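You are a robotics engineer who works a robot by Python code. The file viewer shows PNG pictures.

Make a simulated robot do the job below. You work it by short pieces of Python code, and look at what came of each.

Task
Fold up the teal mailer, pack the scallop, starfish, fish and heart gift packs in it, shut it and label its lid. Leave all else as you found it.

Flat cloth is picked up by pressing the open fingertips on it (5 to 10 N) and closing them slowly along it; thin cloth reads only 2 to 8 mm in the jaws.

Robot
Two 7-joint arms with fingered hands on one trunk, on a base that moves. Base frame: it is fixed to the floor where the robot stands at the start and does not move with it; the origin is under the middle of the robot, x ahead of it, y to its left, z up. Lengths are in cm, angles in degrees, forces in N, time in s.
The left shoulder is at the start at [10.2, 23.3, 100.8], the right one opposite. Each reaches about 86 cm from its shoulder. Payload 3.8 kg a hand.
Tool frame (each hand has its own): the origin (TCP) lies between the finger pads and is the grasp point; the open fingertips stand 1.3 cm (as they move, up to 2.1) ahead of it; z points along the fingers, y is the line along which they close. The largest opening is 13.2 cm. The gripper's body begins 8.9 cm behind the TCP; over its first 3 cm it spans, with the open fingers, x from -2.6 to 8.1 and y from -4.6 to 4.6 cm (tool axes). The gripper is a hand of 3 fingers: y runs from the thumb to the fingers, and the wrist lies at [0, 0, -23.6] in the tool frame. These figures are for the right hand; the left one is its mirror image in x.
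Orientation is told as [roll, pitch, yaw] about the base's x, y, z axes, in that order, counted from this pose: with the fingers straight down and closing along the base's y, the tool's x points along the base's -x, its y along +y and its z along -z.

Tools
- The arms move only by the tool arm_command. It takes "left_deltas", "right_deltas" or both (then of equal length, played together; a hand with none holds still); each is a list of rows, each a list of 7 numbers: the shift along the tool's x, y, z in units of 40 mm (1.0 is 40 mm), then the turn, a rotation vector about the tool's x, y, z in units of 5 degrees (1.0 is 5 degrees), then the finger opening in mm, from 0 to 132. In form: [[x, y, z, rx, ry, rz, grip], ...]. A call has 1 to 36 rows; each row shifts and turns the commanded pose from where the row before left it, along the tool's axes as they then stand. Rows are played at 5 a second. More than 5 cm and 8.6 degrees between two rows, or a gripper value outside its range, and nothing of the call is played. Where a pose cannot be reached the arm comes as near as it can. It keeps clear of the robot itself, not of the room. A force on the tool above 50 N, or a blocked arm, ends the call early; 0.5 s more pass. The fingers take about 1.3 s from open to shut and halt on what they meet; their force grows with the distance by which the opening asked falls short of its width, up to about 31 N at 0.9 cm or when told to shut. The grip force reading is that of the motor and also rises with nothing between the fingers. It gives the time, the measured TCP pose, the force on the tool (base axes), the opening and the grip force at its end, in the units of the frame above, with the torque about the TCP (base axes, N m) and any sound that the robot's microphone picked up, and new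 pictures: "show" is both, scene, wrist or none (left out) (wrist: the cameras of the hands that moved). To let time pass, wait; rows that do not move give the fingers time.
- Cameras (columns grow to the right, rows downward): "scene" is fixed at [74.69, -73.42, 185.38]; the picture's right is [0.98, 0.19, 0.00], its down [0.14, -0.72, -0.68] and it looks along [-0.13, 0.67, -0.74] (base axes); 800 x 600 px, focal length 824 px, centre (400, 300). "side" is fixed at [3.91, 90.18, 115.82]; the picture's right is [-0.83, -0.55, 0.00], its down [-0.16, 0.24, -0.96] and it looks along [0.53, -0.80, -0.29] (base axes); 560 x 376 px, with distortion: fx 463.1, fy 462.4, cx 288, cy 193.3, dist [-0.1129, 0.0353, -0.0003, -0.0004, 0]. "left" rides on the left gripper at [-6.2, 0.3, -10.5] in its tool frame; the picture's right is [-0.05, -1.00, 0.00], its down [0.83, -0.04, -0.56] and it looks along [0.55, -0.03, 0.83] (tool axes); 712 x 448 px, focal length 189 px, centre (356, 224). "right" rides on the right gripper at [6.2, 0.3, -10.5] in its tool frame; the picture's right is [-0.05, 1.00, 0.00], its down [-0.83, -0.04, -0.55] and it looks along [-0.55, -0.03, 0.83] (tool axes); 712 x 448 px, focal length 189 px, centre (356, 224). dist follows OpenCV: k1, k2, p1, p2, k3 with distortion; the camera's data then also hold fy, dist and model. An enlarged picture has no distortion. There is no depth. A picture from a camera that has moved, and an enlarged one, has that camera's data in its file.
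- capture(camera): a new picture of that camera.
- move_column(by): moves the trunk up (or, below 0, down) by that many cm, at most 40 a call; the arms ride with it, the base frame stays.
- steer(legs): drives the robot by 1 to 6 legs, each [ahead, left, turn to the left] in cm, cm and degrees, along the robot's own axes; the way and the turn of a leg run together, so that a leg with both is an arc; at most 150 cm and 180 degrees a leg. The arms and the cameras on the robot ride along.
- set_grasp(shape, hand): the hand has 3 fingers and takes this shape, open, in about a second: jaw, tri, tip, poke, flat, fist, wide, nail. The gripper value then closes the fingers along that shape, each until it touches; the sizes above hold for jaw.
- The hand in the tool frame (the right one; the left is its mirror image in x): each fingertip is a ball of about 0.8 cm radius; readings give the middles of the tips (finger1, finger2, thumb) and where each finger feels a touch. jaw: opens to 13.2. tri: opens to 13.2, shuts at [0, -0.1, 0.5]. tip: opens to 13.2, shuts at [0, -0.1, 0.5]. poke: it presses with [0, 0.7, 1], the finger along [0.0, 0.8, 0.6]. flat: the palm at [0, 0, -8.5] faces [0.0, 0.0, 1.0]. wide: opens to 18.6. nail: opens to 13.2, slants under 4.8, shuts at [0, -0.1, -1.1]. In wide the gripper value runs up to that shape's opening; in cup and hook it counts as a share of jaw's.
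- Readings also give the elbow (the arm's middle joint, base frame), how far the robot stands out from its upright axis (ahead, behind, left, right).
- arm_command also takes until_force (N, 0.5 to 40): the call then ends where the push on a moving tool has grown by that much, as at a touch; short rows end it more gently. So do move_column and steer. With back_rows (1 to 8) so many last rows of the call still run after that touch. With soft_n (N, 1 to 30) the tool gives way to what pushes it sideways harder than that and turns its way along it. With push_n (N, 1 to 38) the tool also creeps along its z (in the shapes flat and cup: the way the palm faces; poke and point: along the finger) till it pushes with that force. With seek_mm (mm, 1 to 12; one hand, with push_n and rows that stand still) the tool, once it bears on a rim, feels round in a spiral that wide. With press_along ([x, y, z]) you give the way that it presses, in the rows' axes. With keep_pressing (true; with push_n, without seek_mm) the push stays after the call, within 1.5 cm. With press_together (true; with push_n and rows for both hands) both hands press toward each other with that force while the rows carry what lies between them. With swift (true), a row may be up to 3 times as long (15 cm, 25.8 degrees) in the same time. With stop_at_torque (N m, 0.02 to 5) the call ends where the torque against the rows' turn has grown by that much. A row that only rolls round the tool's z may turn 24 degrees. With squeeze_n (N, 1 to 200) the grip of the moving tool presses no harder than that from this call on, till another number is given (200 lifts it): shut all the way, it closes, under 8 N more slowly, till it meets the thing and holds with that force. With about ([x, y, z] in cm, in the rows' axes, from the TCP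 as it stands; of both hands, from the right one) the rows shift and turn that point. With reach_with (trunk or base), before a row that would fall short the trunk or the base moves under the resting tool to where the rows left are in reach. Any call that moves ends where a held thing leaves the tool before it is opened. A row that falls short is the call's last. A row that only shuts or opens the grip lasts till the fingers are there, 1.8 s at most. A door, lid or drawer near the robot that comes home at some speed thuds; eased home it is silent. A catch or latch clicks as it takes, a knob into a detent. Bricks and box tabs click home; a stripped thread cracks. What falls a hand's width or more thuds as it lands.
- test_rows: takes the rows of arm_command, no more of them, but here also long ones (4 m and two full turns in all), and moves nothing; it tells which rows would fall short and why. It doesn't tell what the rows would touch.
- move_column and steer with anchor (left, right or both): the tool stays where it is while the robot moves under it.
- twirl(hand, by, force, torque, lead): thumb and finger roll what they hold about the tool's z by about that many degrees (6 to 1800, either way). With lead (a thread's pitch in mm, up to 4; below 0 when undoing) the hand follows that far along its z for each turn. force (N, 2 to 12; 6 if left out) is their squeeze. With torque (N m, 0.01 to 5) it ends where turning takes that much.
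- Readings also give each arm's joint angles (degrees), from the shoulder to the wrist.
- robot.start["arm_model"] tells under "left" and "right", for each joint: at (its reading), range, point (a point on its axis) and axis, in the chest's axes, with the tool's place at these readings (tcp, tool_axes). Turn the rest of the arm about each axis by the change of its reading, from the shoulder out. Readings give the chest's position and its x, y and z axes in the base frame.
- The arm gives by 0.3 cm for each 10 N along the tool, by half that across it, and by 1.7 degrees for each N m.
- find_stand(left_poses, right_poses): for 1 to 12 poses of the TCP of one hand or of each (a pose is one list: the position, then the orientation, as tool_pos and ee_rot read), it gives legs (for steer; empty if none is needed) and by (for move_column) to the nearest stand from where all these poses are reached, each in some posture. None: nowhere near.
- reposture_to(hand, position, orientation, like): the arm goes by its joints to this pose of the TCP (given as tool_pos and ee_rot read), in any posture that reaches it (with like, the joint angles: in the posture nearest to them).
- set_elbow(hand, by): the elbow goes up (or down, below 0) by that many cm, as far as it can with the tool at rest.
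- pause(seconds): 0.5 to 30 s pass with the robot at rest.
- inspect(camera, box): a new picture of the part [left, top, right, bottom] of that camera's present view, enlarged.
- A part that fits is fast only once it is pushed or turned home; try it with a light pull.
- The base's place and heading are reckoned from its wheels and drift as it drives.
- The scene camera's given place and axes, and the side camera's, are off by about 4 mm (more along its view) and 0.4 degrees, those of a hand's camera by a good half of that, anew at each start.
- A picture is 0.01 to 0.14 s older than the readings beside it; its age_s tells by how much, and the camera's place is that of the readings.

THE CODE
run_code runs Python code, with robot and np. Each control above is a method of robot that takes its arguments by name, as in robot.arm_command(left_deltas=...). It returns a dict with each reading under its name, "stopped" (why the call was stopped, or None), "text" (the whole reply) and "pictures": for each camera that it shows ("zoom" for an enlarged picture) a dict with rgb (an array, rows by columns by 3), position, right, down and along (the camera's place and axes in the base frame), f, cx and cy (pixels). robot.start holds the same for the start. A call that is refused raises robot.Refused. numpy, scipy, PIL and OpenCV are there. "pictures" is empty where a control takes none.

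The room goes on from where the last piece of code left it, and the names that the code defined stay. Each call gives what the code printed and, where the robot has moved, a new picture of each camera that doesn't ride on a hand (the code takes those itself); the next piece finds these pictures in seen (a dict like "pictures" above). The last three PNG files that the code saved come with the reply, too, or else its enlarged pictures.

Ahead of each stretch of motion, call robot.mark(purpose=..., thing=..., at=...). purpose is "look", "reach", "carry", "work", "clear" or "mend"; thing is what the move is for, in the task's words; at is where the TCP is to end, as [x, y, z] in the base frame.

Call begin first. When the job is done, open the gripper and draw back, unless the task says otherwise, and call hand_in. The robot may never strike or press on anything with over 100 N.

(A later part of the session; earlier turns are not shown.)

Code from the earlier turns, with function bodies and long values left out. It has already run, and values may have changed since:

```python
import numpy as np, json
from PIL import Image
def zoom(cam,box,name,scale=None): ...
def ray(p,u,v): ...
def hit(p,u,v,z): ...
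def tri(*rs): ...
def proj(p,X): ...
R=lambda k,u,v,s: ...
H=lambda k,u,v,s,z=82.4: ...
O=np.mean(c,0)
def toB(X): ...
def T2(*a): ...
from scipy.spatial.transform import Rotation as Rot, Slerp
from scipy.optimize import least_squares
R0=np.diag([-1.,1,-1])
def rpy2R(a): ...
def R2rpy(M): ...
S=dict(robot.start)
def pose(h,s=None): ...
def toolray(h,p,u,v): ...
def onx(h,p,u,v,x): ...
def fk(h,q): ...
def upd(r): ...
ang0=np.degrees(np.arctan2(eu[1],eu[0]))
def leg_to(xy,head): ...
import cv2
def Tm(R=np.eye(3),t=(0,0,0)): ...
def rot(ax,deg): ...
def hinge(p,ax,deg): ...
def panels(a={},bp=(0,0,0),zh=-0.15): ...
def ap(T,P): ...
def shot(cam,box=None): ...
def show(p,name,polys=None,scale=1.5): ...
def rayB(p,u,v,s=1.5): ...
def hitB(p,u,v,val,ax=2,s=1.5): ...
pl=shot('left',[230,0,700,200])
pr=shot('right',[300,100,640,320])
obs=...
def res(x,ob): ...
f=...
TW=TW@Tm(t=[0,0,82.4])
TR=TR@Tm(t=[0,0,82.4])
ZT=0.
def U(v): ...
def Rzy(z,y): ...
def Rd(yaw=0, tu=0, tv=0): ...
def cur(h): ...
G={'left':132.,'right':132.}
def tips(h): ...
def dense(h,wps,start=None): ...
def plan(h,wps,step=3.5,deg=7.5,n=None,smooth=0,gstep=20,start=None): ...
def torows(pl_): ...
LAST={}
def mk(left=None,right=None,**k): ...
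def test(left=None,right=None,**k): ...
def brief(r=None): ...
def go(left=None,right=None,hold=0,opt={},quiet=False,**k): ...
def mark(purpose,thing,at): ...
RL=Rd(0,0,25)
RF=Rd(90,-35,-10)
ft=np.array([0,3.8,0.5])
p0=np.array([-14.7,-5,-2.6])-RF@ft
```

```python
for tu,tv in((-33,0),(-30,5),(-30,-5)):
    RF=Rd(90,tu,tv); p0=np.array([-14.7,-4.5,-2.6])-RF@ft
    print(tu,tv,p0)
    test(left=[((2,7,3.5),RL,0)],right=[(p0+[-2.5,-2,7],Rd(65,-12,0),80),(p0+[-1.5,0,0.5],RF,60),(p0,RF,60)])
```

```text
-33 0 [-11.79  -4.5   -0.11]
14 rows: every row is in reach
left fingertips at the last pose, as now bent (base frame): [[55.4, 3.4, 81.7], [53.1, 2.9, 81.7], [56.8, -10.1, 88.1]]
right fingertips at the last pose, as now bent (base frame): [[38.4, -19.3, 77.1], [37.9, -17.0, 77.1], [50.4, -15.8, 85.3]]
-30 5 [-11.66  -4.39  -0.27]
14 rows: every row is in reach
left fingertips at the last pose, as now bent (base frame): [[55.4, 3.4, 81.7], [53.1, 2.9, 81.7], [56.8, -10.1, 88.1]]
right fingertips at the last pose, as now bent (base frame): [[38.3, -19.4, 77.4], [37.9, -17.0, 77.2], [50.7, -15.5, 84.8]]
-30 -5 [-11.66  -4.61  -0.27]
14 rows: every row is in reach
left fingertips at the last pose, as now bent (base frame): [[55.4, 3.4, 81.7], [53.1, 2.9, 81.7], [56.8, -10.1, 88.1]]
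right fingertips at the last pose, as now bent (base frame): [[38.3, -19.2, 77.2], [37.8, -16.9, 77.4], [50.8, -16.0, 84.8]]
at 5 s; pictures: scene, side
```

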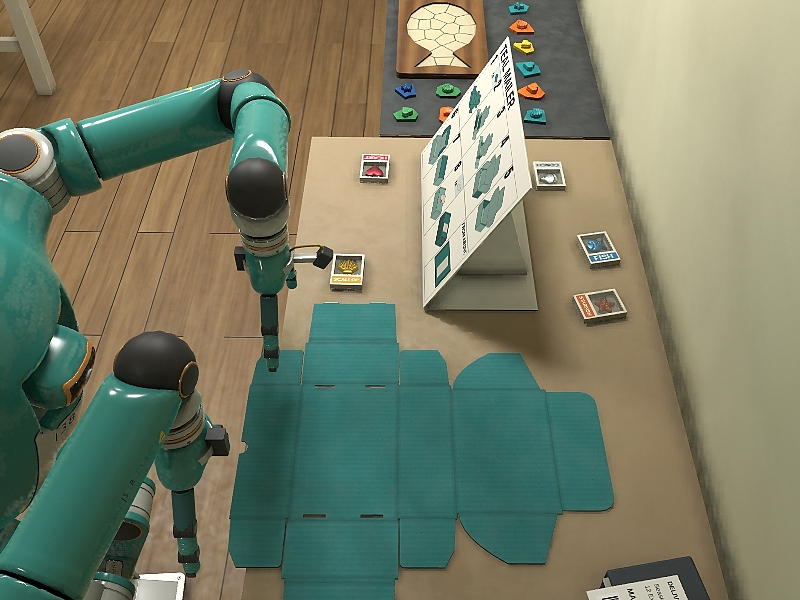

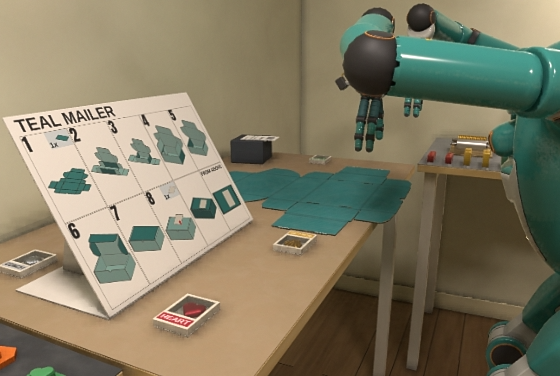

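```python
RF=Rd(90,-33,0); p0=np.array([-14.7,-4.5,-2.6])-RF@ft
mark('reach','teal mailer',(2,7,1.3))
go(left=[((2,7,3.2),RL,0)],right=[(p0+[-2.5,-2,7],Rd(65,-12,0),80),(p0+[-2,0,1.3],RF,60)],hold=2)
print(S['left_fingertips'],S['right_fingertips']); print(tips('left'),tips('right'))
pl=shot('left'); show(pl,'a.png',panels(),1.5)
pr=shot('right'); show(pr,'b.png',panels(),1.5)
```

```text
left 16 rows; off by 0.24 cm 0.2 deg
right 16 rows; off by 0.20 cm 0.2 deg
stopped: None
   left_mean force: [0.14, 0.02, -0.08]
   right_mean force: [0.23, 0.2, -0.14]
   left joints allow a turn about the tool's z of: [130.0, -210.0]
   right joints allow a turn about the tool's z of: [250.0, -190.0]
left [1.94 6.77 3.21] z [-0.   -0.42 -0.91] y [ 0.    0.91 -0.42] F [ 0.22 -0.45  0.1 ] T [0.01 0.01 0.04] open 0.01 gf 21.8 q [ 89  50 -59  90 -87  73 -35] elb [-16.75  40.02  23.34]
right [-13.65  -4.62   1.1 ] z [ 0.55  0.   -0.84] y [-0.84  0.   -0.55] F [ 0.25  0.77 -0.8 ] T [-0.02 -0.02 -0.01] open 5.96 gf 0.2 q [102  43 -90 140  44 -98 -58] elb [-13.81 -31.17  26.93]
[[-1.21, 0.6, 0.6], [1.26, 0.54, 0.64], [-0.04, -0.54, 0.39]] [[1.22, 3.79, 0.44], [-1.17, 3.73, 0.54], [-0.03, -3.89, 0.43]]
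[[3.15 7.05 2.41]
 [0.68 6.99 2.4 ]
 [1.98 6.11 3.08]] [[-16.58  -5.83  -1.34]
 [-16.47  -3.44  -1.39]
 [-10.15  -4.6    2.86]]
at 8 s; pictures: scene, side, a.png, b.png
```

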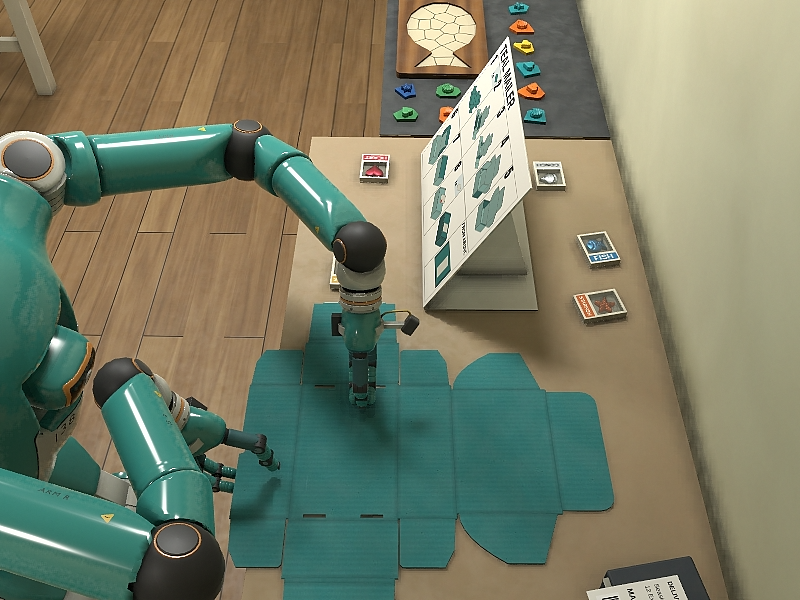

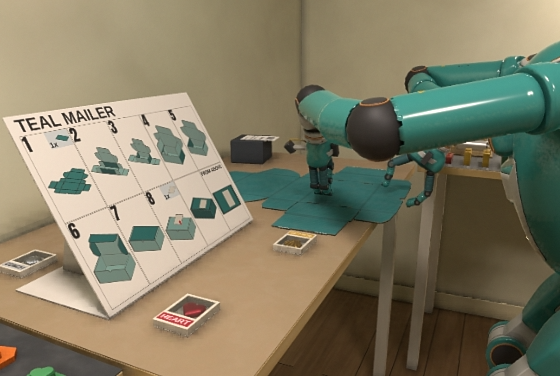

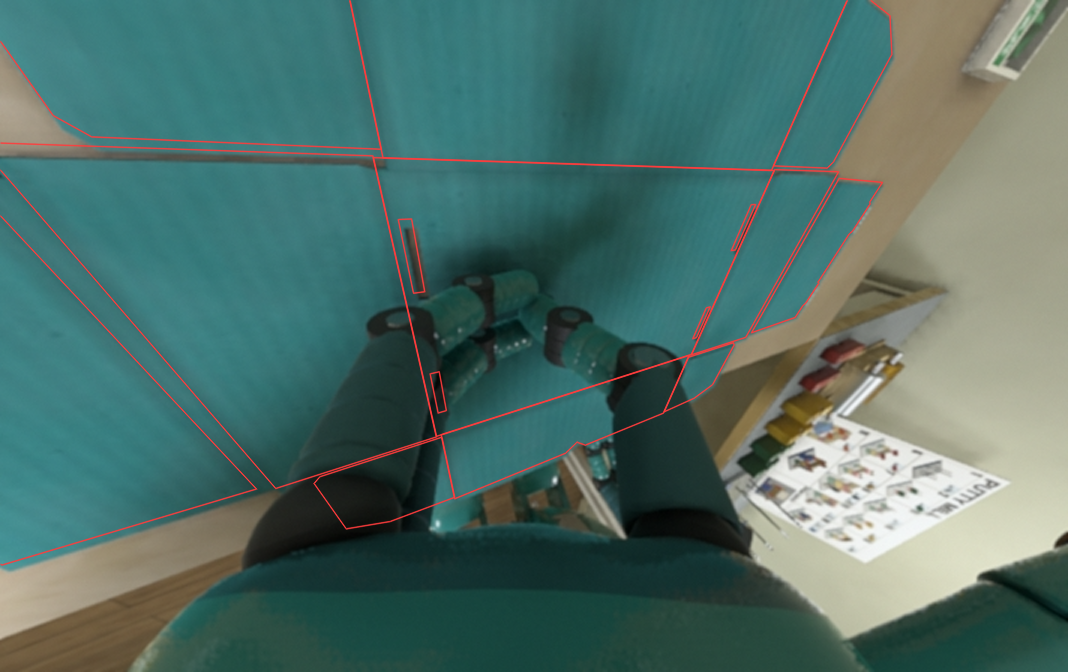

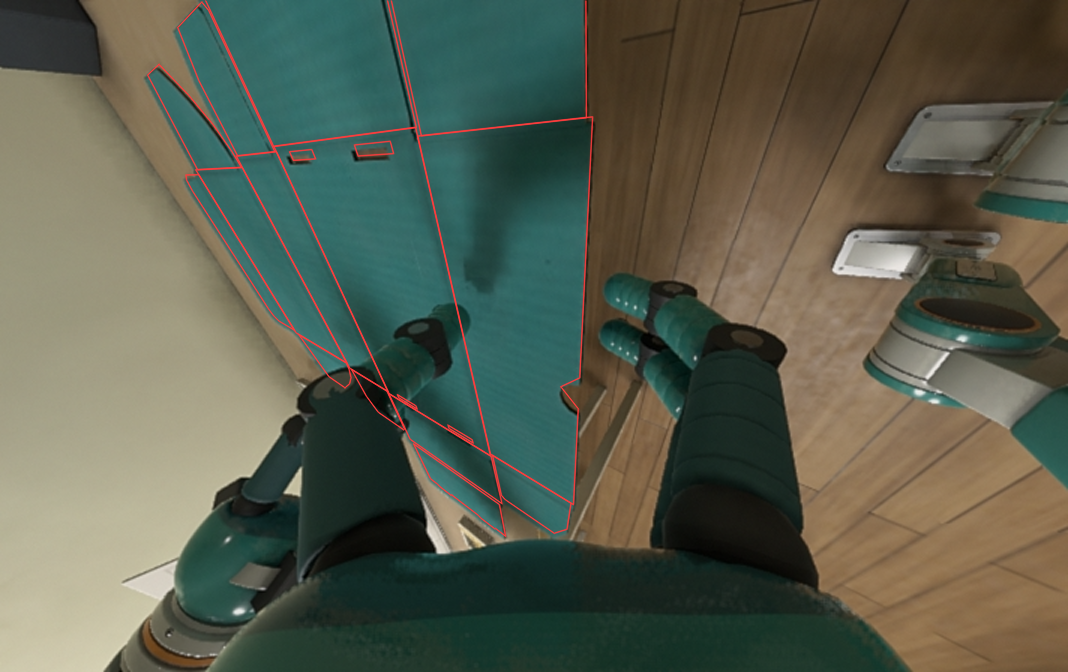

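```python
for n,q,x in [('f PIP',(750,340),2.3),('f DIP',(672,288),2.2),('t PIP',(330,388),1.2),('t DIP',(420,328),1.1)]:
    print(60,n,onx('right',pr,q[0]/1.5,q[1]/1.5,x))
for n,q,x in [('f PIP',(398,320),-2.3),('f DIP',(473,281),-2.2),('t PIP',(652,355),-1.2),('t DIP',(568,316),-1.1)]:
    print(0,n,onx('left',pl,q[0]/1.5,q[1]/1.5,x))
def press(h,n,dirn=(0,0,-1),keep=True,rows=4,extra={}):
    P,M=cur(h)
    r=upd(robot.arm_command(**{h+'_deltas':[[0]*6+[G[h]]]*rows},push_n=n,press_along=[float(x) for x in M.T@U(dirn)],keep_pressing=keep,**extra)); brief(r); return r
mark('work','teal mailer',(2,7,1.5))
P,M=cur('left')
go(left=[(P+[0,0,-2.2],RL,0)],step=0.4,opt=dict(until_force=3))
print(tips('left'))
```

```text
60 f PIP [ 2.3   4.92 -5.46]
60 f DIP [ 2.2   4.47 -2.44]
60 t PIP [ 1.2  -5.05 -5.29]
60 t DIP [ 1.1  -3.75 -2.36]
0 f PIP [-2.3   3.57 -4.33]
0 f DIP [-2.2   2.2  -1.42]
0 t PIP [-1.2  -3.44 -3.9 ]
0 t DIP [-1.1  -1.19 -1.61]
left 6 rows; off by 0.66 cm 0.2 deg
stopped: stopped in row 6 (left hand): the force on the tool changed by as much as was asked; the commanded pose now lies on the row's line, as far along as the tool got
   left joints allow a turn about the tool's z of: [130.0, -210.0]
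   stopped in row 6 (left hand): the force on the tool changed by as much as was asked; the commanded pose now lies on the row's line, as far along as the tool got
left [2.02 6.82 1.66] z [-0.   -0.42 -0.91] y [ 0.    0.91 -0.42] F [0.58 0.91 0.3 ] T [-0.02  0.01  0.01] open 0.01 gf 30.2 q [ 87  49 -60  89 -88  72 -36] elb [-16.76  39.93  22.5 ]
right [-13.65  -4.62   1.1 ] z [ 0.55  0.   -0.84] y [-0.84  0.   -0.55] F [0.43 0.12 0.  ] T [-0.02 -0.01  0.01] open 5.96 gf 0.1 q [102  43 -90 140  44 -98 -58] elb [-13.81 -31.17  26.93]
[[3.27 6.72 1.35]
 [0.83 6.72 1.34]
 [2.01 7.09 1.51]]
at 11 s; pictures: scene, side
```

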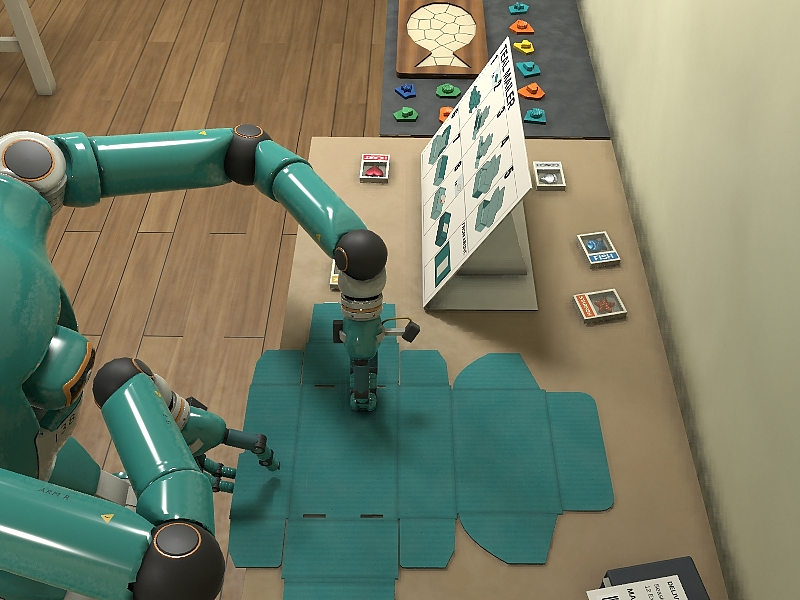

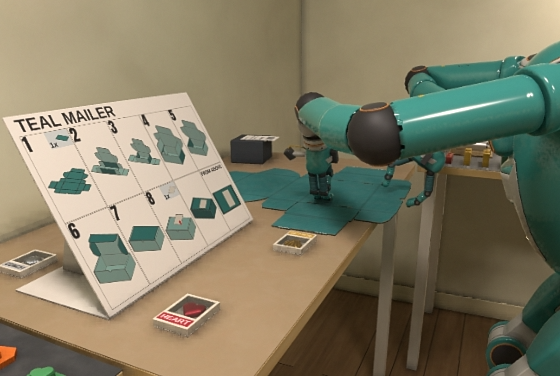

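```python
print(S['left_fingertips']); print([k for k in S])
pl=shot('left',[230,120,480,300]); show(pl,'a.png',None,1.5)
p=shot('side',[290,150,360,210]); show(p,'b.png',None,1.5)
```

```text
[[-1.25, 0.04, 0.32], [1.19, 0.04, 0.33], [0.01, 0.31, 0.02]]
['stopped', 'text', 'time', 'left_tool_pos', 'left_ee_rot', 'left_ft_force', 'left_wrist_torque', 'left_opening', 'left_finger_force', 'left_shape', 'left_fingertips', 'left_joint angles', 'left_elbow', 'right_tool_pos', 'right_ee_rot', 'right_ft_force', 'right_wrist_torque', 'right_opening', 'right_finger_force', 'right_shape', 'right_fingertips', 'right_joint angles', 'right_elbow', 'trunk travel left (down, up)', 'robot x, y, heading', 'stands out', 'chest position', 'chest axes', 'pictures', 'arm_model', 'left_mean force', 'right_mean force', "left joints allow a turn about the tool's z of", "right joints allow a turn about the tool's z of", 'stopped in row 6 (left hand)']
at 14 s; pictures: a.png, b.png
```

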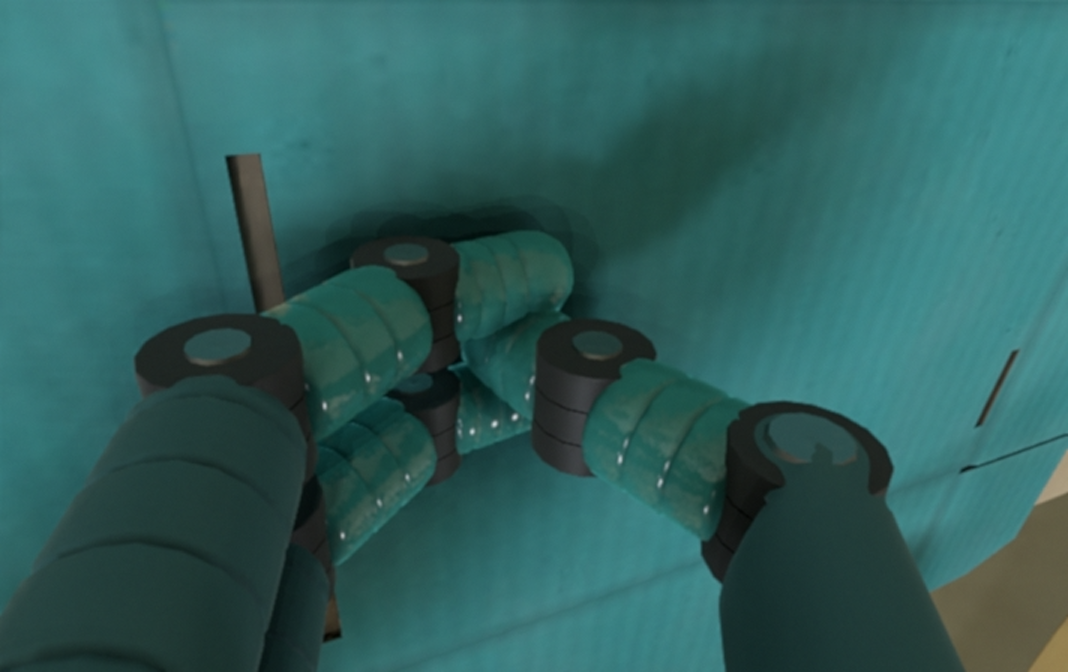

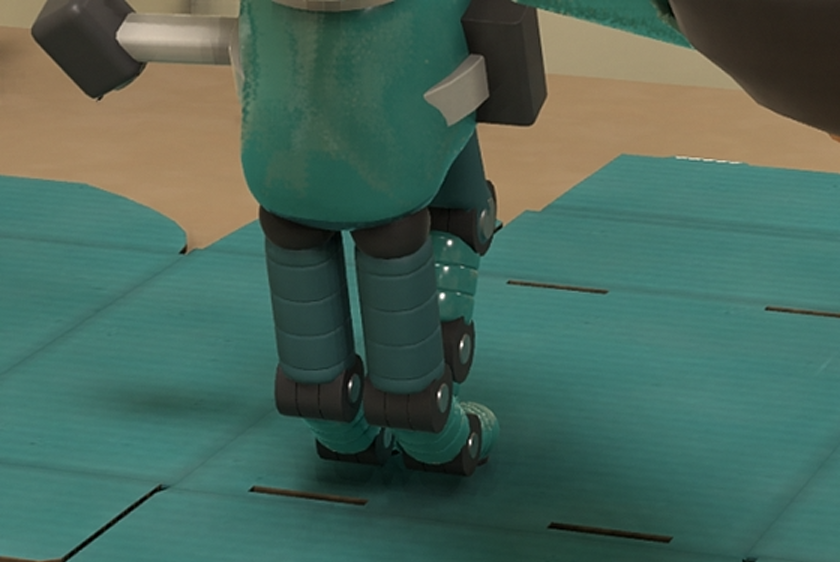

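```python
mark('work','teal mailer',(2,7,1.4))
press('left',8)
print(tips('left'))
def arcF(a,r,M,v=-4.5,off=0.95,tip=ft,hu=-7.5):
    a=np.radians(a); c=np.array([hu-r*np.cos(a)-off*np.sin(a),v,-0.1+r*np.sin(a)-off*np.cos(a)])
    return c-M@tip
mark('work','teal mailer front wall',arcF(50,6.3,RF))
w=[(np.array([-16.0,-4.5,-2.2])-RF@ft,RF,60),(np.array([-14.8,-4.5,-2.0])-RF@ft,RF,60)]+[(arcF(a,r,RF),RF,60) for a,r in[(0,7.0),(12,6.8),(25,6.6),(38,6.4),(50,6.3)]]
go(right=w,step=1.0,hold=3)
print(tips('right'))
pr=shot('right'); show(pr,'b.png',panels(dict(F=50)),1.5)
p=shot('side',[280,130,460,240]); show(p,'a.png',panels(dict(F=50)),2)
```

```text
stopped: None
   left_mean force: [-0.89, 0.47, 6.6]
   left_still pressing with: 8
   right_mean force: [0.17, -0.07, -0.13]
   left joints allow a turn about the tool's z of: [130.0, -210.0]
left [2.02 6.81 1.64] z [ 0.   -0.43 -0.9 ] y [-0.    0.9  -0.43] F [-1.68  1.34  9.6 ] T [-0.02  0.   -0.02] open 0.01 gf 30.8 q [ 87  50 -59  89 -88  71 -36] elb [-16.99  40.07  22.45]
right [-13.7   -4.62   1.1 ] z [ 0.55  0.   -0.84] y [-0.84  0.   -0.55] F [-0.18  0.14  0.  ] T [-0.   -0.01  0.  ] open 5.96 gf 0.1 q [101  43 -90 140  44 -98 -58] elb [-13.81 -31.17  26.93]
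[[3.27 6.72 1.34]
 [0.83 6.7  1.32]
 [2.01 7.08 1.49]]
right 12 rows; off by 0.29 cm 0.2 deg
stopped: None
   left_mean force: [4.37, -0.4, 9.75]
   left_still pressing with: 8
   right_mean force: [-3.99, -2.75, -2.57]
   right_touch: [[1.01, 3.35, 0.19], [-1.16, 3.27, 0.22], -]
   right joints allow a turn about the tool's z of: [260.0, -150.0]
left [2.17 6.67 2.09] z [ 0.01 -0.43 -0.9 ] y [-0.    0.9  -0.43] F [ 5.26 -0.7   9.1 ] T [-0.01  0.04 -0.04] open 0.01 gf 30.4 q [ 88  50 -59  90 -88  71 -36] elb [-16.77  40.    23.01]
right [-9.64 -4.56  6.56] z [ 0.54 -0.   -0.84] y [-0.84 -0.   -0.54] F [-3.98 -2.19 -2.1 ] T [-0.    0.05  0.04] open 6.02 gf 0.0 q [108  49 -83 137  55 -94 -67] elb [-14.45 -32.88  31.42]
[[-12.59  -5.78   4.13]
 [-12.59  -3.35   4.03]
 [ -6.14  -4.53   8.31]]
at 18 s; pictures: scene, side, b.png, a.png
```

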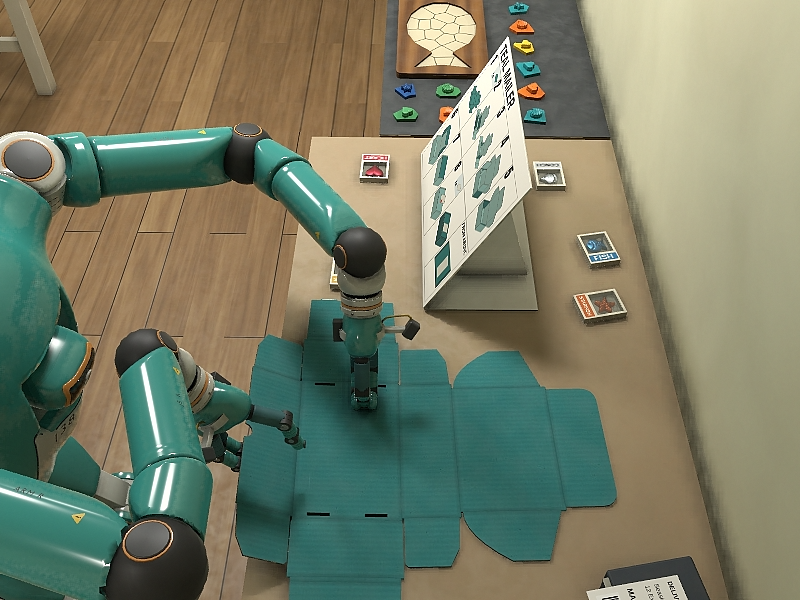

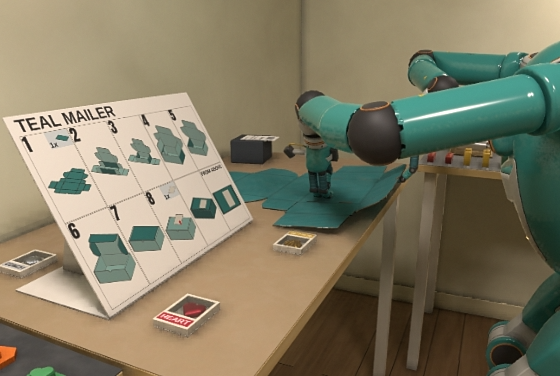

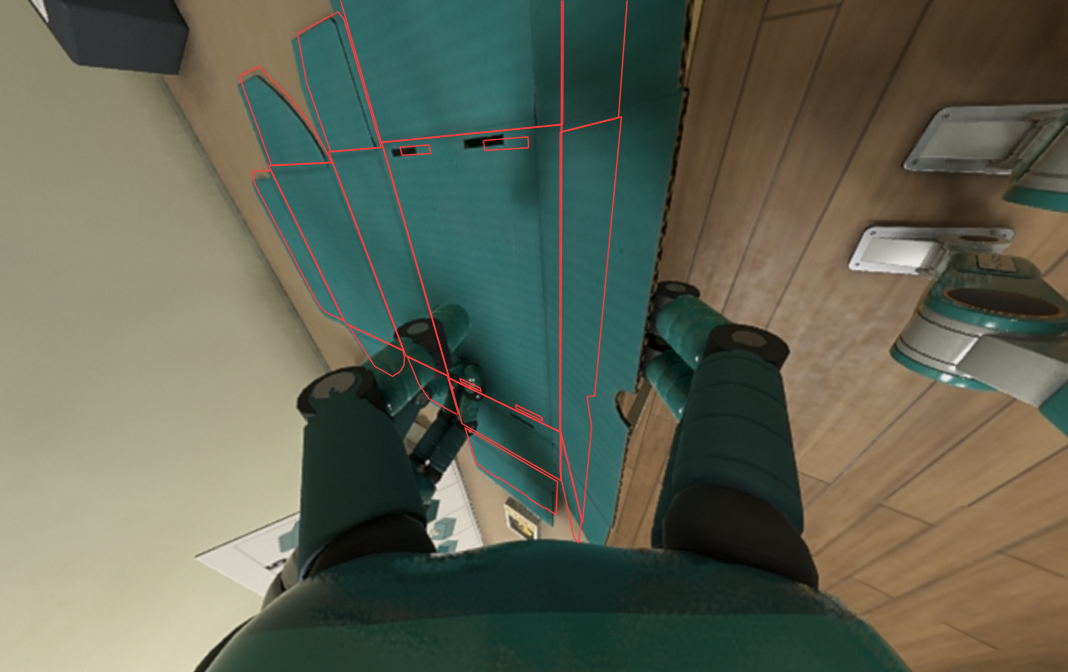

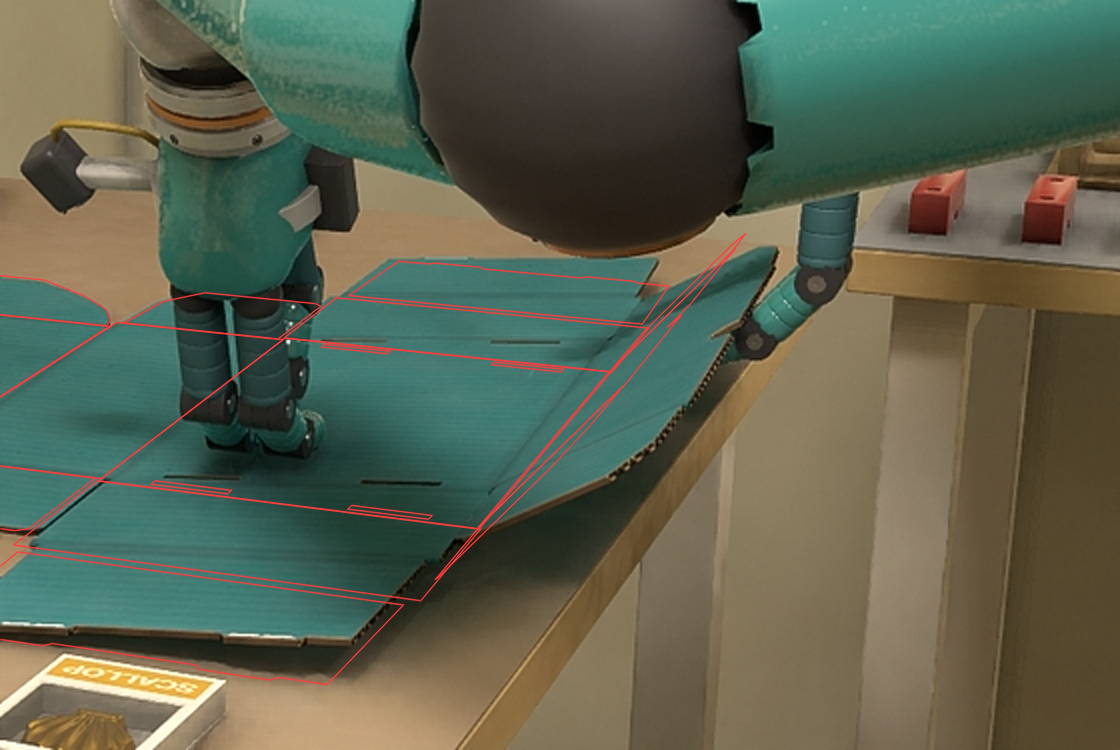

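```python
press('left',16)
print('right F',TR[:3,:3].T@S['right_mean force'])
RF2=Rd(90,-25,0)
mark('work','teal mailer front wall',arcF(90,6.4,RF2,hu=-7.1))
go(right=[(arcF(a,6.4,M,hu=-7.1),M,60) for a,M in[(60,RF),(75,Rd(90,-29,0)),(90,RF2)]],step=1.0,hold=3)
print(tips('right'))
pr=shot('right'); show(pr,'b.png',panels(dict(F=90),(0.4,0,0)),1.5)
p=shot('side',[280,130,460,240]); show(p,'a.png',panels(dict(F=90),(0.4,0,0)),2)
```

```text
stopped: None
   left_mean force: [3.51, -1.03, 13.65]
   left_still pressing with: 16
   left_touch: [-, -, [0.22, 0.29, 0.38]]
   right_mean force: [-3.49, -2.19, -4.1]
   right_touch: [[1.11, 3.19, 0.32], [-1.21, 3.26, 0.26], -]
   left joints allow a turn about the tool's z of: [130.0, -210.0]
left [2.08 6.72 2.07] z [ 0.01 -0.43 -0.9 ] y [-0.    0.9  -0.43] F [ 3.45 -1.67 15.1 ] T [-0.04  0.06  0.03] open 0.01 gf 30.7 q [ 87  50 -59  90 -88  71 -36] elb [-16.73  40.23  22.51]
right [-9.61 -4.56  6.52] z [ 0.54 -0.   -0.84] y [-0.84 -0.   -0.54] F [-3.56 -0.54 -4.1 ] T [-0.02 -0.01  0.05] open 5.95 gf 0.0 q [108  49 -83 136  55 -94 -67] elb [-14.37 -32.94  31.43]
right F [-3.84 -1.5  -4.1 ]
right 9 rows; off by 0.19 cm 0.4 deg
stopped: None
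   left_mean force: [3.58, -1.18, 14.95]
   left_still pressing with: 16
   left_touch: [-, -, [0.11, 0.19, 0.51]]
   right_mean force: [-3.36, -1.65, -2.43]
   right_touch: [[1.06, 3.05, 0.9], [-1.15, 3.17, 0.76], -]
   right joints allow a turn about the tool's z of: [270.0, -90.0]
left [2.2  6.58 1.64] z [ 0.01 -0.43 -0.9 ] y [-0.    0.9  -0.43] F [ 3.25 -1.64 15.4 ] T [-0.06  0.    0.02] open 0.01 gf 30.9 q [ 87  50 -59  89 -88  71 -36] elb [-16.92  39.89  22.32]
right [-4.74 -4.36  8.46] z [ 0.42  0.01 -0.91] y [-0.91  0.   -0.42] F [-4.44 -1.39 -1.1 ] T [-0.04  0.01  0.04] open 5.93 gf 0.0 q [109  52 -78 123  68 -86 -83] elb [-14.99 -34.27  32.9 ]
[[-7.89 -5.53  6.46]
 [-8.04 -3.09  6.38]
 [-1.03 -4.33  9.71]]
at 21 s; pictures: scene, side, b.png, a.png
```

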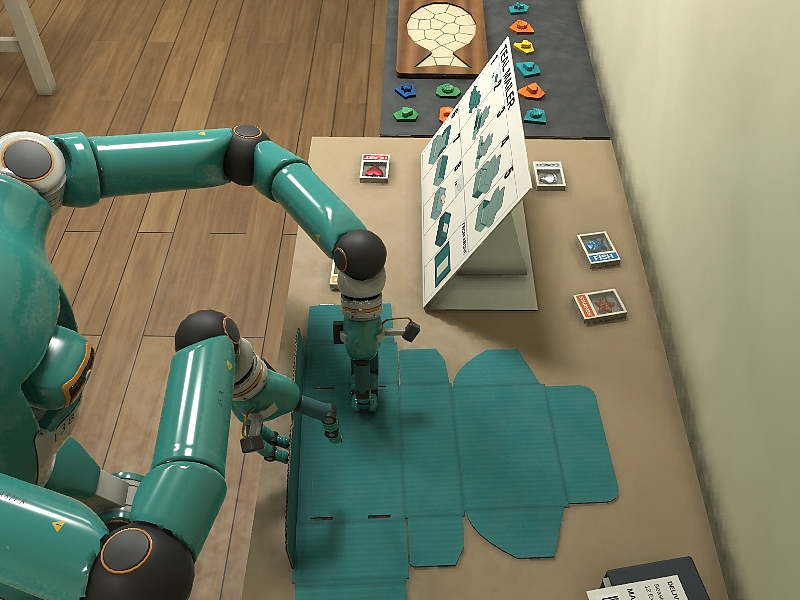

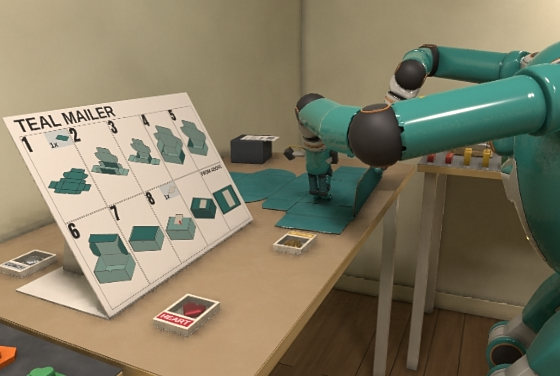

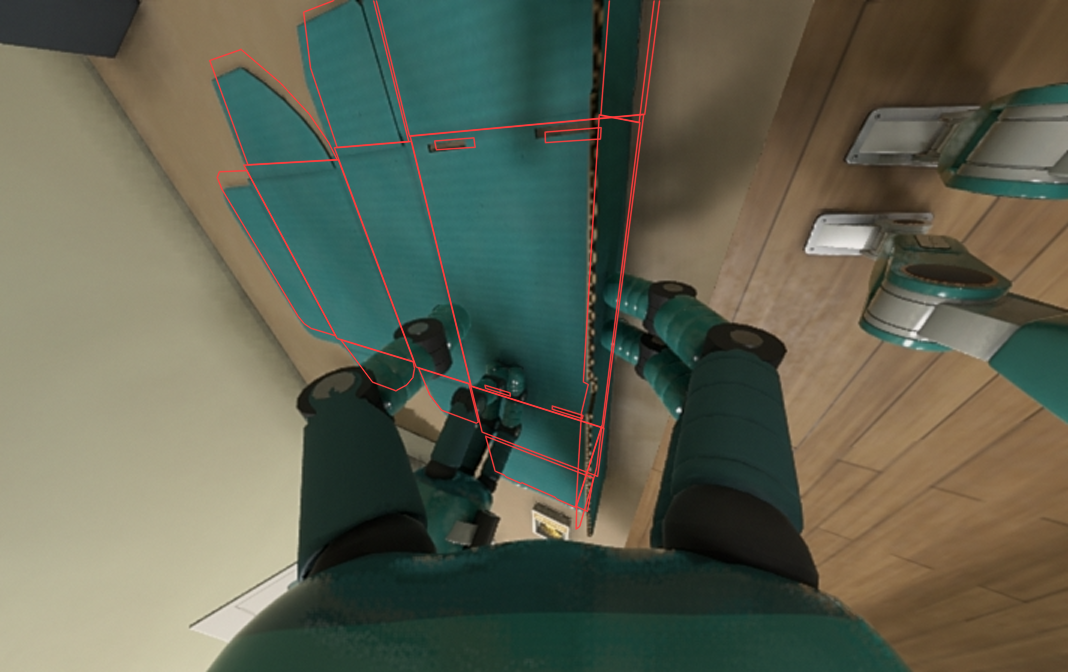

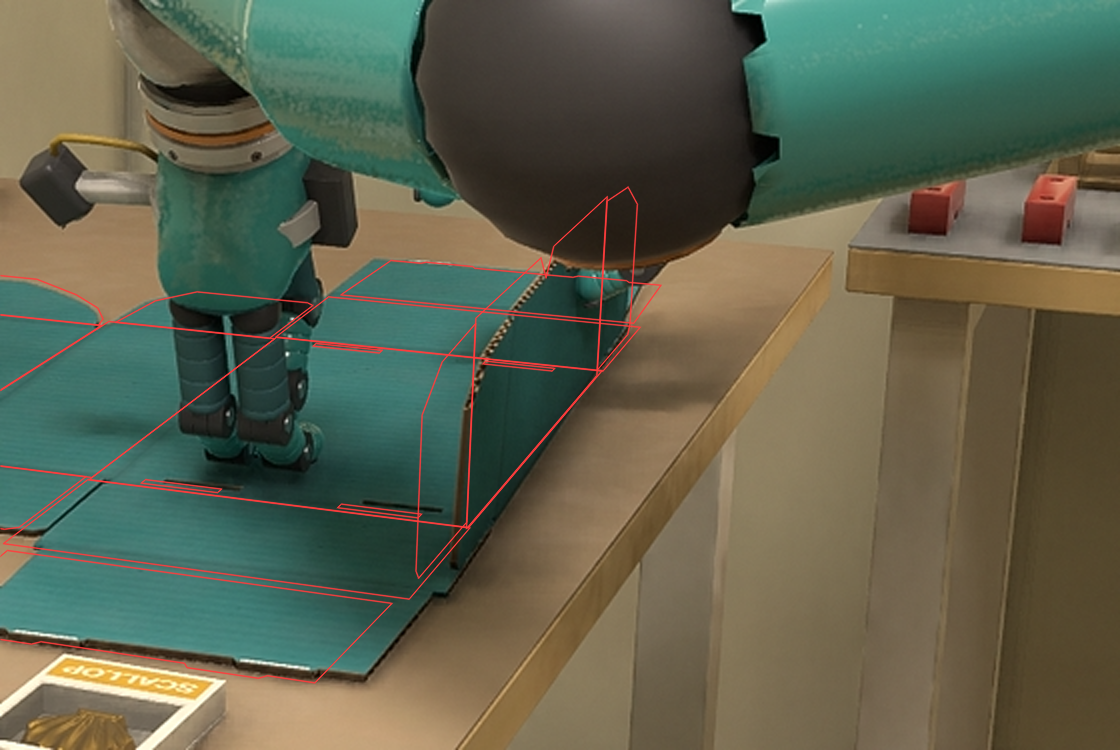

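```python
mark('work','teal mailer front wall',arcF(112,6.4,RF2,hu=-7.0))
go(right=[(arcF(a,6.4,RF2,hu=-7.0),RF2,60) for a in(101,112)],step=0.9,hold=2)
print(tips('right'))
p=shot('side',[300,150,420,240]); show(p,'a.png',None,2)
pA=p
mark('clear','teal mailer front wall',arcF(75,7.2,RF2,hu=-7.0))
go(right=[(arcF(a,r,RF2,hu=-7.0),RF2,60) for a,r in((100,6.6),(88,6.9),(72,7.2))],step=1.5,hold=1)
p=shot('side',[300,150,420,240]); show(p,'b.png',None,2)
ps=shot('scene',[220,290,500,600]); show(ps,'c.png',None,1.5)
```

```text
right 5 rows; off by 0.16 cm 0.1 deg
stopped: None
   left_mean force: [3.62, -0.96, 15.13]
   left_still pressing with: 16
   left_touch: [-, -, [0.05, 0.2, 0.39]]
   right_mean force: [-3.45, 0.16, -0.48]
   right_touch: [[1.12, 3.29, 1.01], [-1.16, 3.38, 0.88], -]
   right joints allow a turn about the tool's z of: [280.0, -90.0]
left [2.21 6.58 1.64] z [ 0.01 -0.44 -0.9 ] y [ 0.    0.9  -0.44] F [ 3.11 -1.31 14.6 ] T [-0.08  0.01  0.05] open 0.01 gf 30.8 q [ 87  50 -59  89 -88  71 -36] elb [-16.92  39.89  22.32]
right [-2.39 -4.45  8.28] z [ 0.42 -0.   -0.91] y [-0.91  0.   -0.42] F [-4.39  1.55 -0.2 ] T [-0.01  0.09  0.01] open 6.01 gf 0.0 q [109  52 -79 119  68 -85 -87] elb [-14.99 -33.87  33.04]
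[[-5.71 -5.69  6.24]
 [-5.69 -3.19  6.19]
 [ 1.31 -4.42  9.53]]
right 5 rows; off by 0.31 cm 0.3 deg
stopped: None
   left_still pressing with: 16
   left_touch: [-, -, [0.13, 0.18, 0.41]]
   right_touch: [-, [-1.23, 3.19, 0.59], -]
   right joints allow a turn about the tool's z of: [260.0, -100.0]
left [2.2  6.58 1.64] z [ 0.01 -0.44 -0.9 ] y [ 0.    0.9  -0.44] F [ 2.59 -1.92 15.  ] T [-0.09  0.01  0.03] open 0.01 gf 30.8 q [ 87  50 -59  89 -88  71 -36] elb [-16.92  39.89  22.32]
right [-6.61 -4.6   8.47] z [ 0.43 -0.   -0.9 ] y [-0.9   0.   -0.43] F [-1.16 -0.19  0.7 ] T [-0.03  0.04  0.01] open 6.06 gf 0.0 q [110  52 -79 127  68 -88 -79] elb [-15.   -34.33  33.2 ]
at 25 s; pictures: scene, side, a.png, b.png, c.png
```

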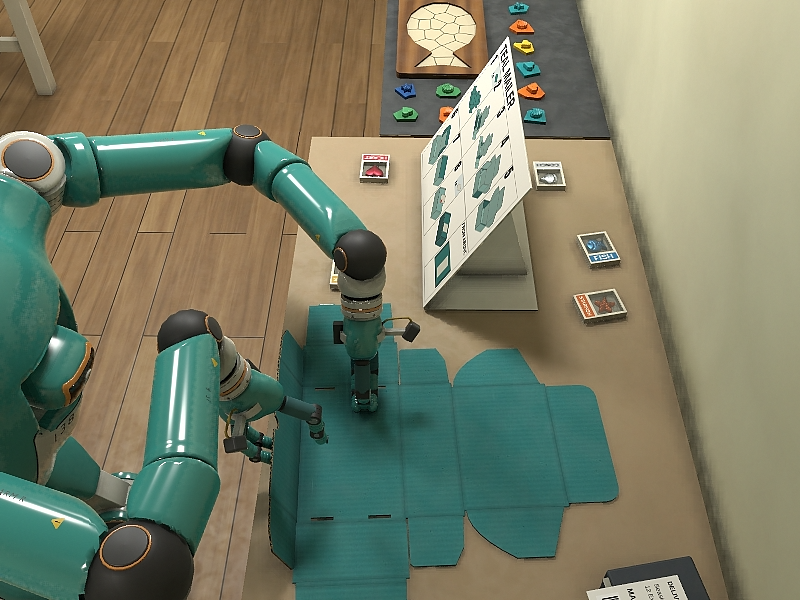

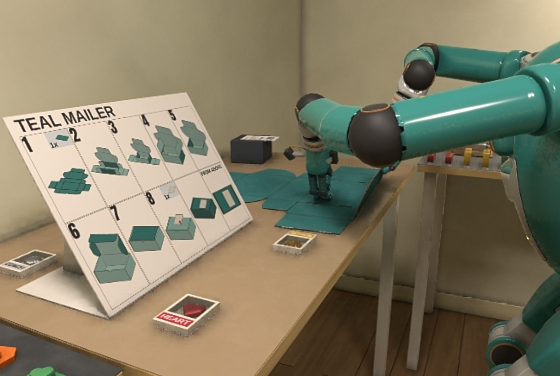

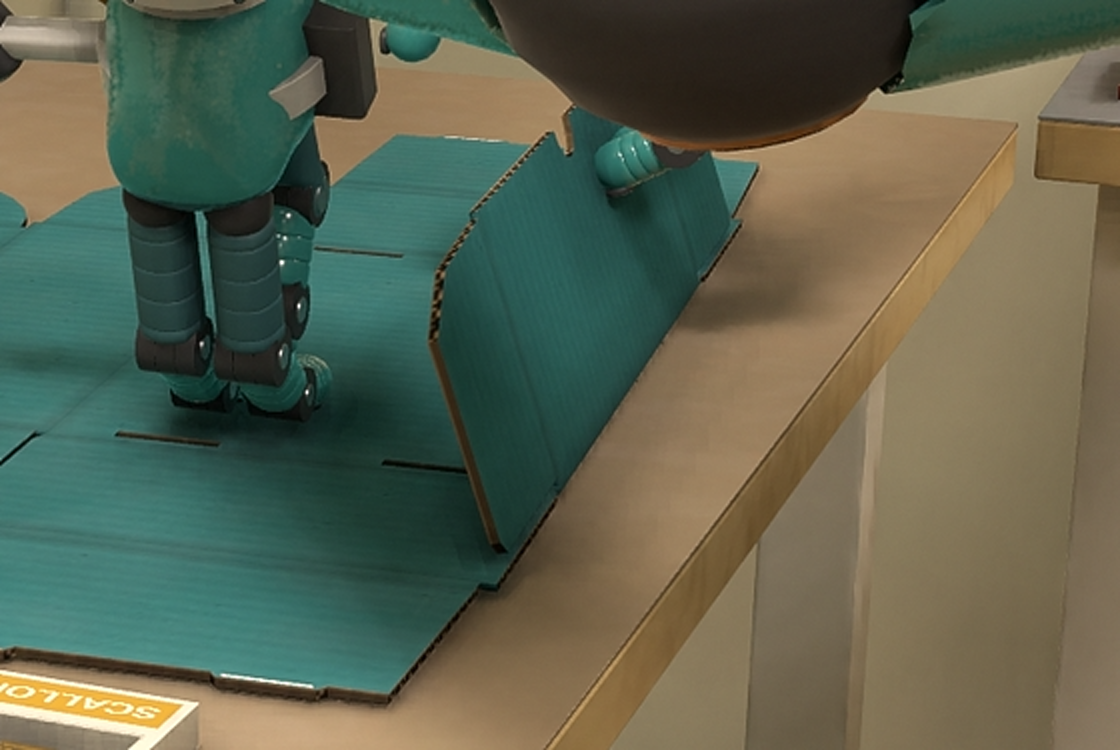

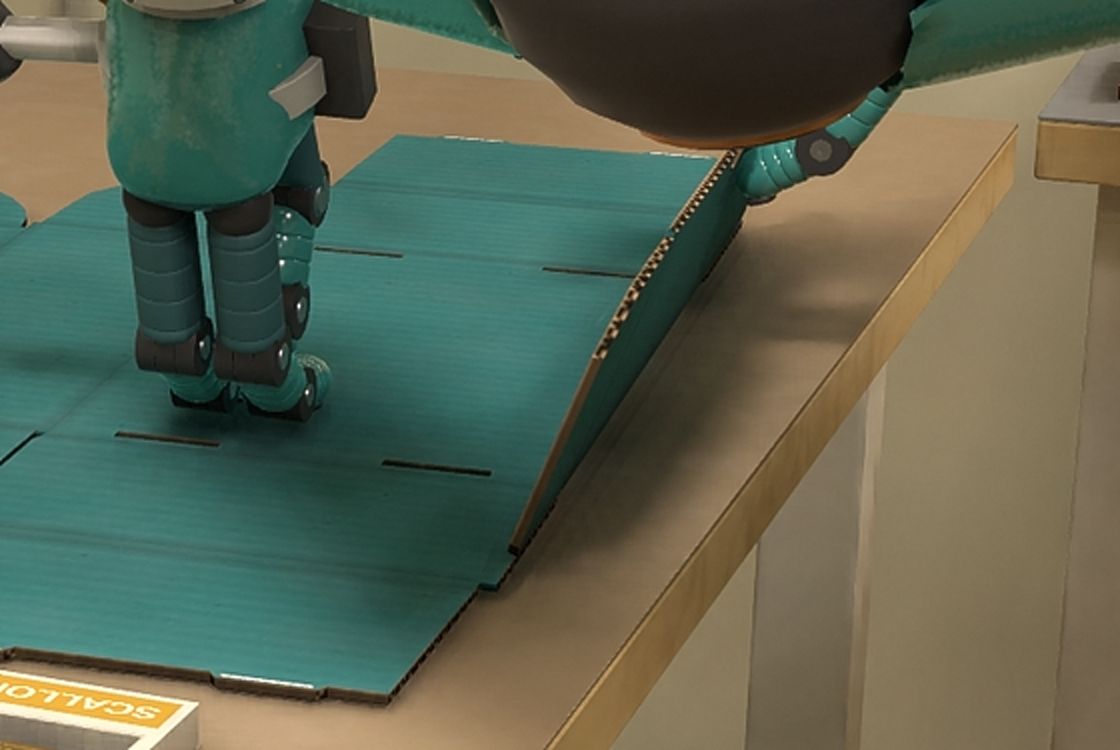

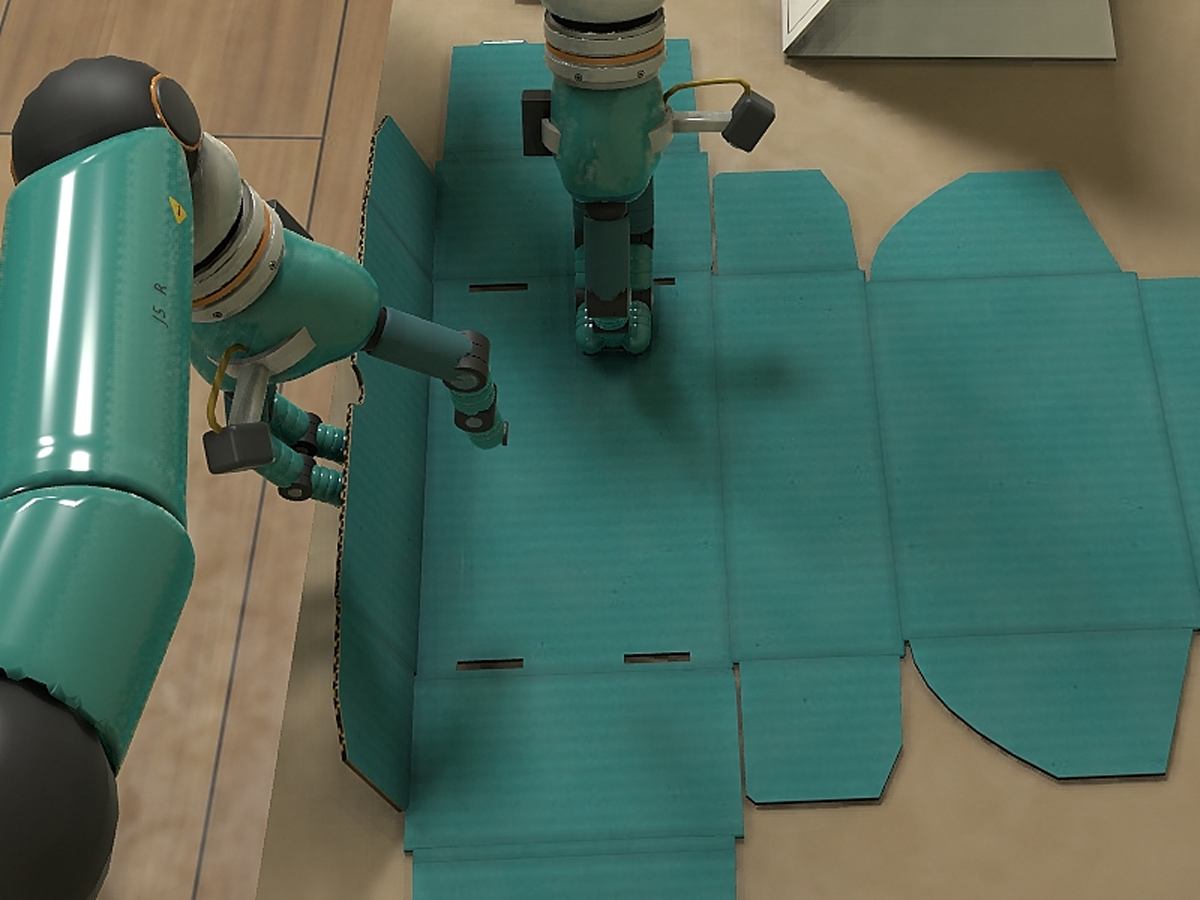

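```python
r=upd(robot.pause(seconds=1.0)); brief(r)
def fit(obs,keys,a0,bp0,fitbp=True):
    # obs: (picture,(u,v),scale,panel,index)
    def f(x):
        a=dict(a0); a.update(dict(zip(keys,x[3:]))); P=panels(a,x[:3] if fitbp else bp0)
        return np.concatenate([proj(p,ap(p['T'],P[n][i]))*s-uv for p,uv,s,n,i in obs]+[1e-3*(x[:3]-bp0)])
    o=least_squares(f,np.r_[bp0,[a0.get(k,0) for k in keys]]); a=dict(a0); a.update(dict(zip(keys,o.x[3:])))
    print('bp',o.x[:3],{k:round(float(v),1) for k,v in a.items()},'err',np.abs(o.fun).mean().round(1)); return a,o.x[:3]
A,BP=fit([(ps,(405,849),1.5,'Or',1),(ps,(744,835),1.5,'Or',2),(ps,(453,46),1.5,'Il',1),(ps,(690,39),1.5,'Il',10),(ps,(1166,773),1.5,'Dr',5),(ps,(1058,170),1.5,'Dl',5),(ps,(345,760),1.5,'eFr',3),(ps,(387,116),1.5,'eFl',3)],['F'],dict(F=70),np.array([0.5,0,2]))
fit([(pA,(389,697),2,'Il',1),(pA,(436,343),2,'eFl',3),(pA,(477,219),2,'F',5),(pA,(758,162),2,'Ir',1),(pA,(396,135),2,'Ir',10)],['F'],dict(F=110),BP)
fit([(p,(389,697),2,'Il',1),(p,(594,355),2,'eFl',3),(p,(396,135),2,'Ir',10),(p,(498,586),2,'Ol',1)],['F'],dict(F=70),BP)
```

```text
stopped: None
   left_mean force: [3.27, -1.49, 14.82]
   left_still pressing with: 16
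   left_touch: [-, -, [0.1, 0.22, 0.39]]
   right_mean force: [-1.48, -0.3, 0.12]
   right_touch: [-, [-1.25, 3.22, 0.58], -]
left [2.2  6.58 1.64] z [ 0.01 -0.44 -0.9 ] y [ 0.    0.9  -0.44] F [ 2.96 -2.09 14.7 ] T [-0.06  0.01  0.01] open 0.01 gf 30.9 q [ 87  50 -59  89 -88  71 -36] elb [-16.92  39.89  22.32]
right [-6.6  -4.61  8.47] z [ 0.43 -0.   -0.9 ] y [-0.9   0.   -0.43] F [-1.64  1.02 -0.1 ] T [-0.01  0.04  0.01] open 5.99 gf 0.2 q [110  52 -79 127  68 -88 -79] elb [-15.   -34.33  33.2 ]
bp [ 0.62 -0.21  2.47] {'F': 68.6} err 0.3
bp [ 0.27 -0.69  2.59] {'F': 108.2} err 1.0
bp [ 0.25 -0.76  2.56] {'F': 70.6} err 1.1
at 26 s; pictures: scene, side
```

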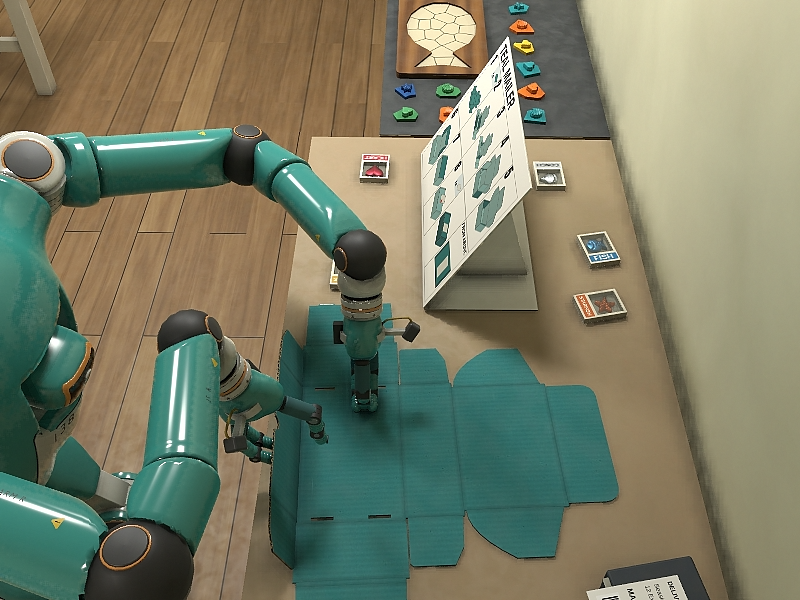

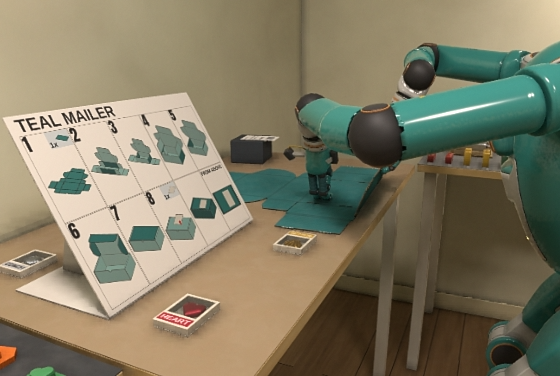

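```python
mark('clear','teal mailer front wall',arcF(45,7.2,RF2,hu=-6.8))
go(right=[(arcF(a,7.2,RF2,hu=-6.8),RF2,60) for a in(58,45)],step=1.5,hold=4)
ps=shot('scene',[220,290,500,600]); show(ps,'c.png',panels(dict(F=50),BP),1.5)
```

```text
right 7 rows; off by 0.23 cm 0.5 deg
stopped: None
   left_mean force: [3.12, -0.88, 15.15]
   left_still pressing with: 16
   left_touch: [-, -, [0.17, 0.14, 0.44]]
   right_mean force: [-0.31, 0.11, -0.33]
   right joints allow a turn about the tool's z of: [260.0, -110.0]
left [2.2  6.58 1.64] z [ 0.01 -0.44 -0.9 ] y [ 0.    0.9  -0.44] F [ 3.16  0.01 14.7 ] T [-0.02 -0.02  0.05] open 0.01 gf 30.6 q [ 87  50 -59  89 -88  71 -36] elb [-16.92  39.89  22.32]
right [-9.32 -4.36  6.2 ] z [ 0.42  0.   -0.91] y [-0.91 -0.01 -0.42] F [-0.04  0.31 -0.3 ] T [ 0.02 -0.   -0.01] open 5.99 gf 0.0 q [108  51 -81 131  64 -89 -74] elb [-14.84 -33.57  31.79]
at 27 s; pictures: scene, side, c.png
```

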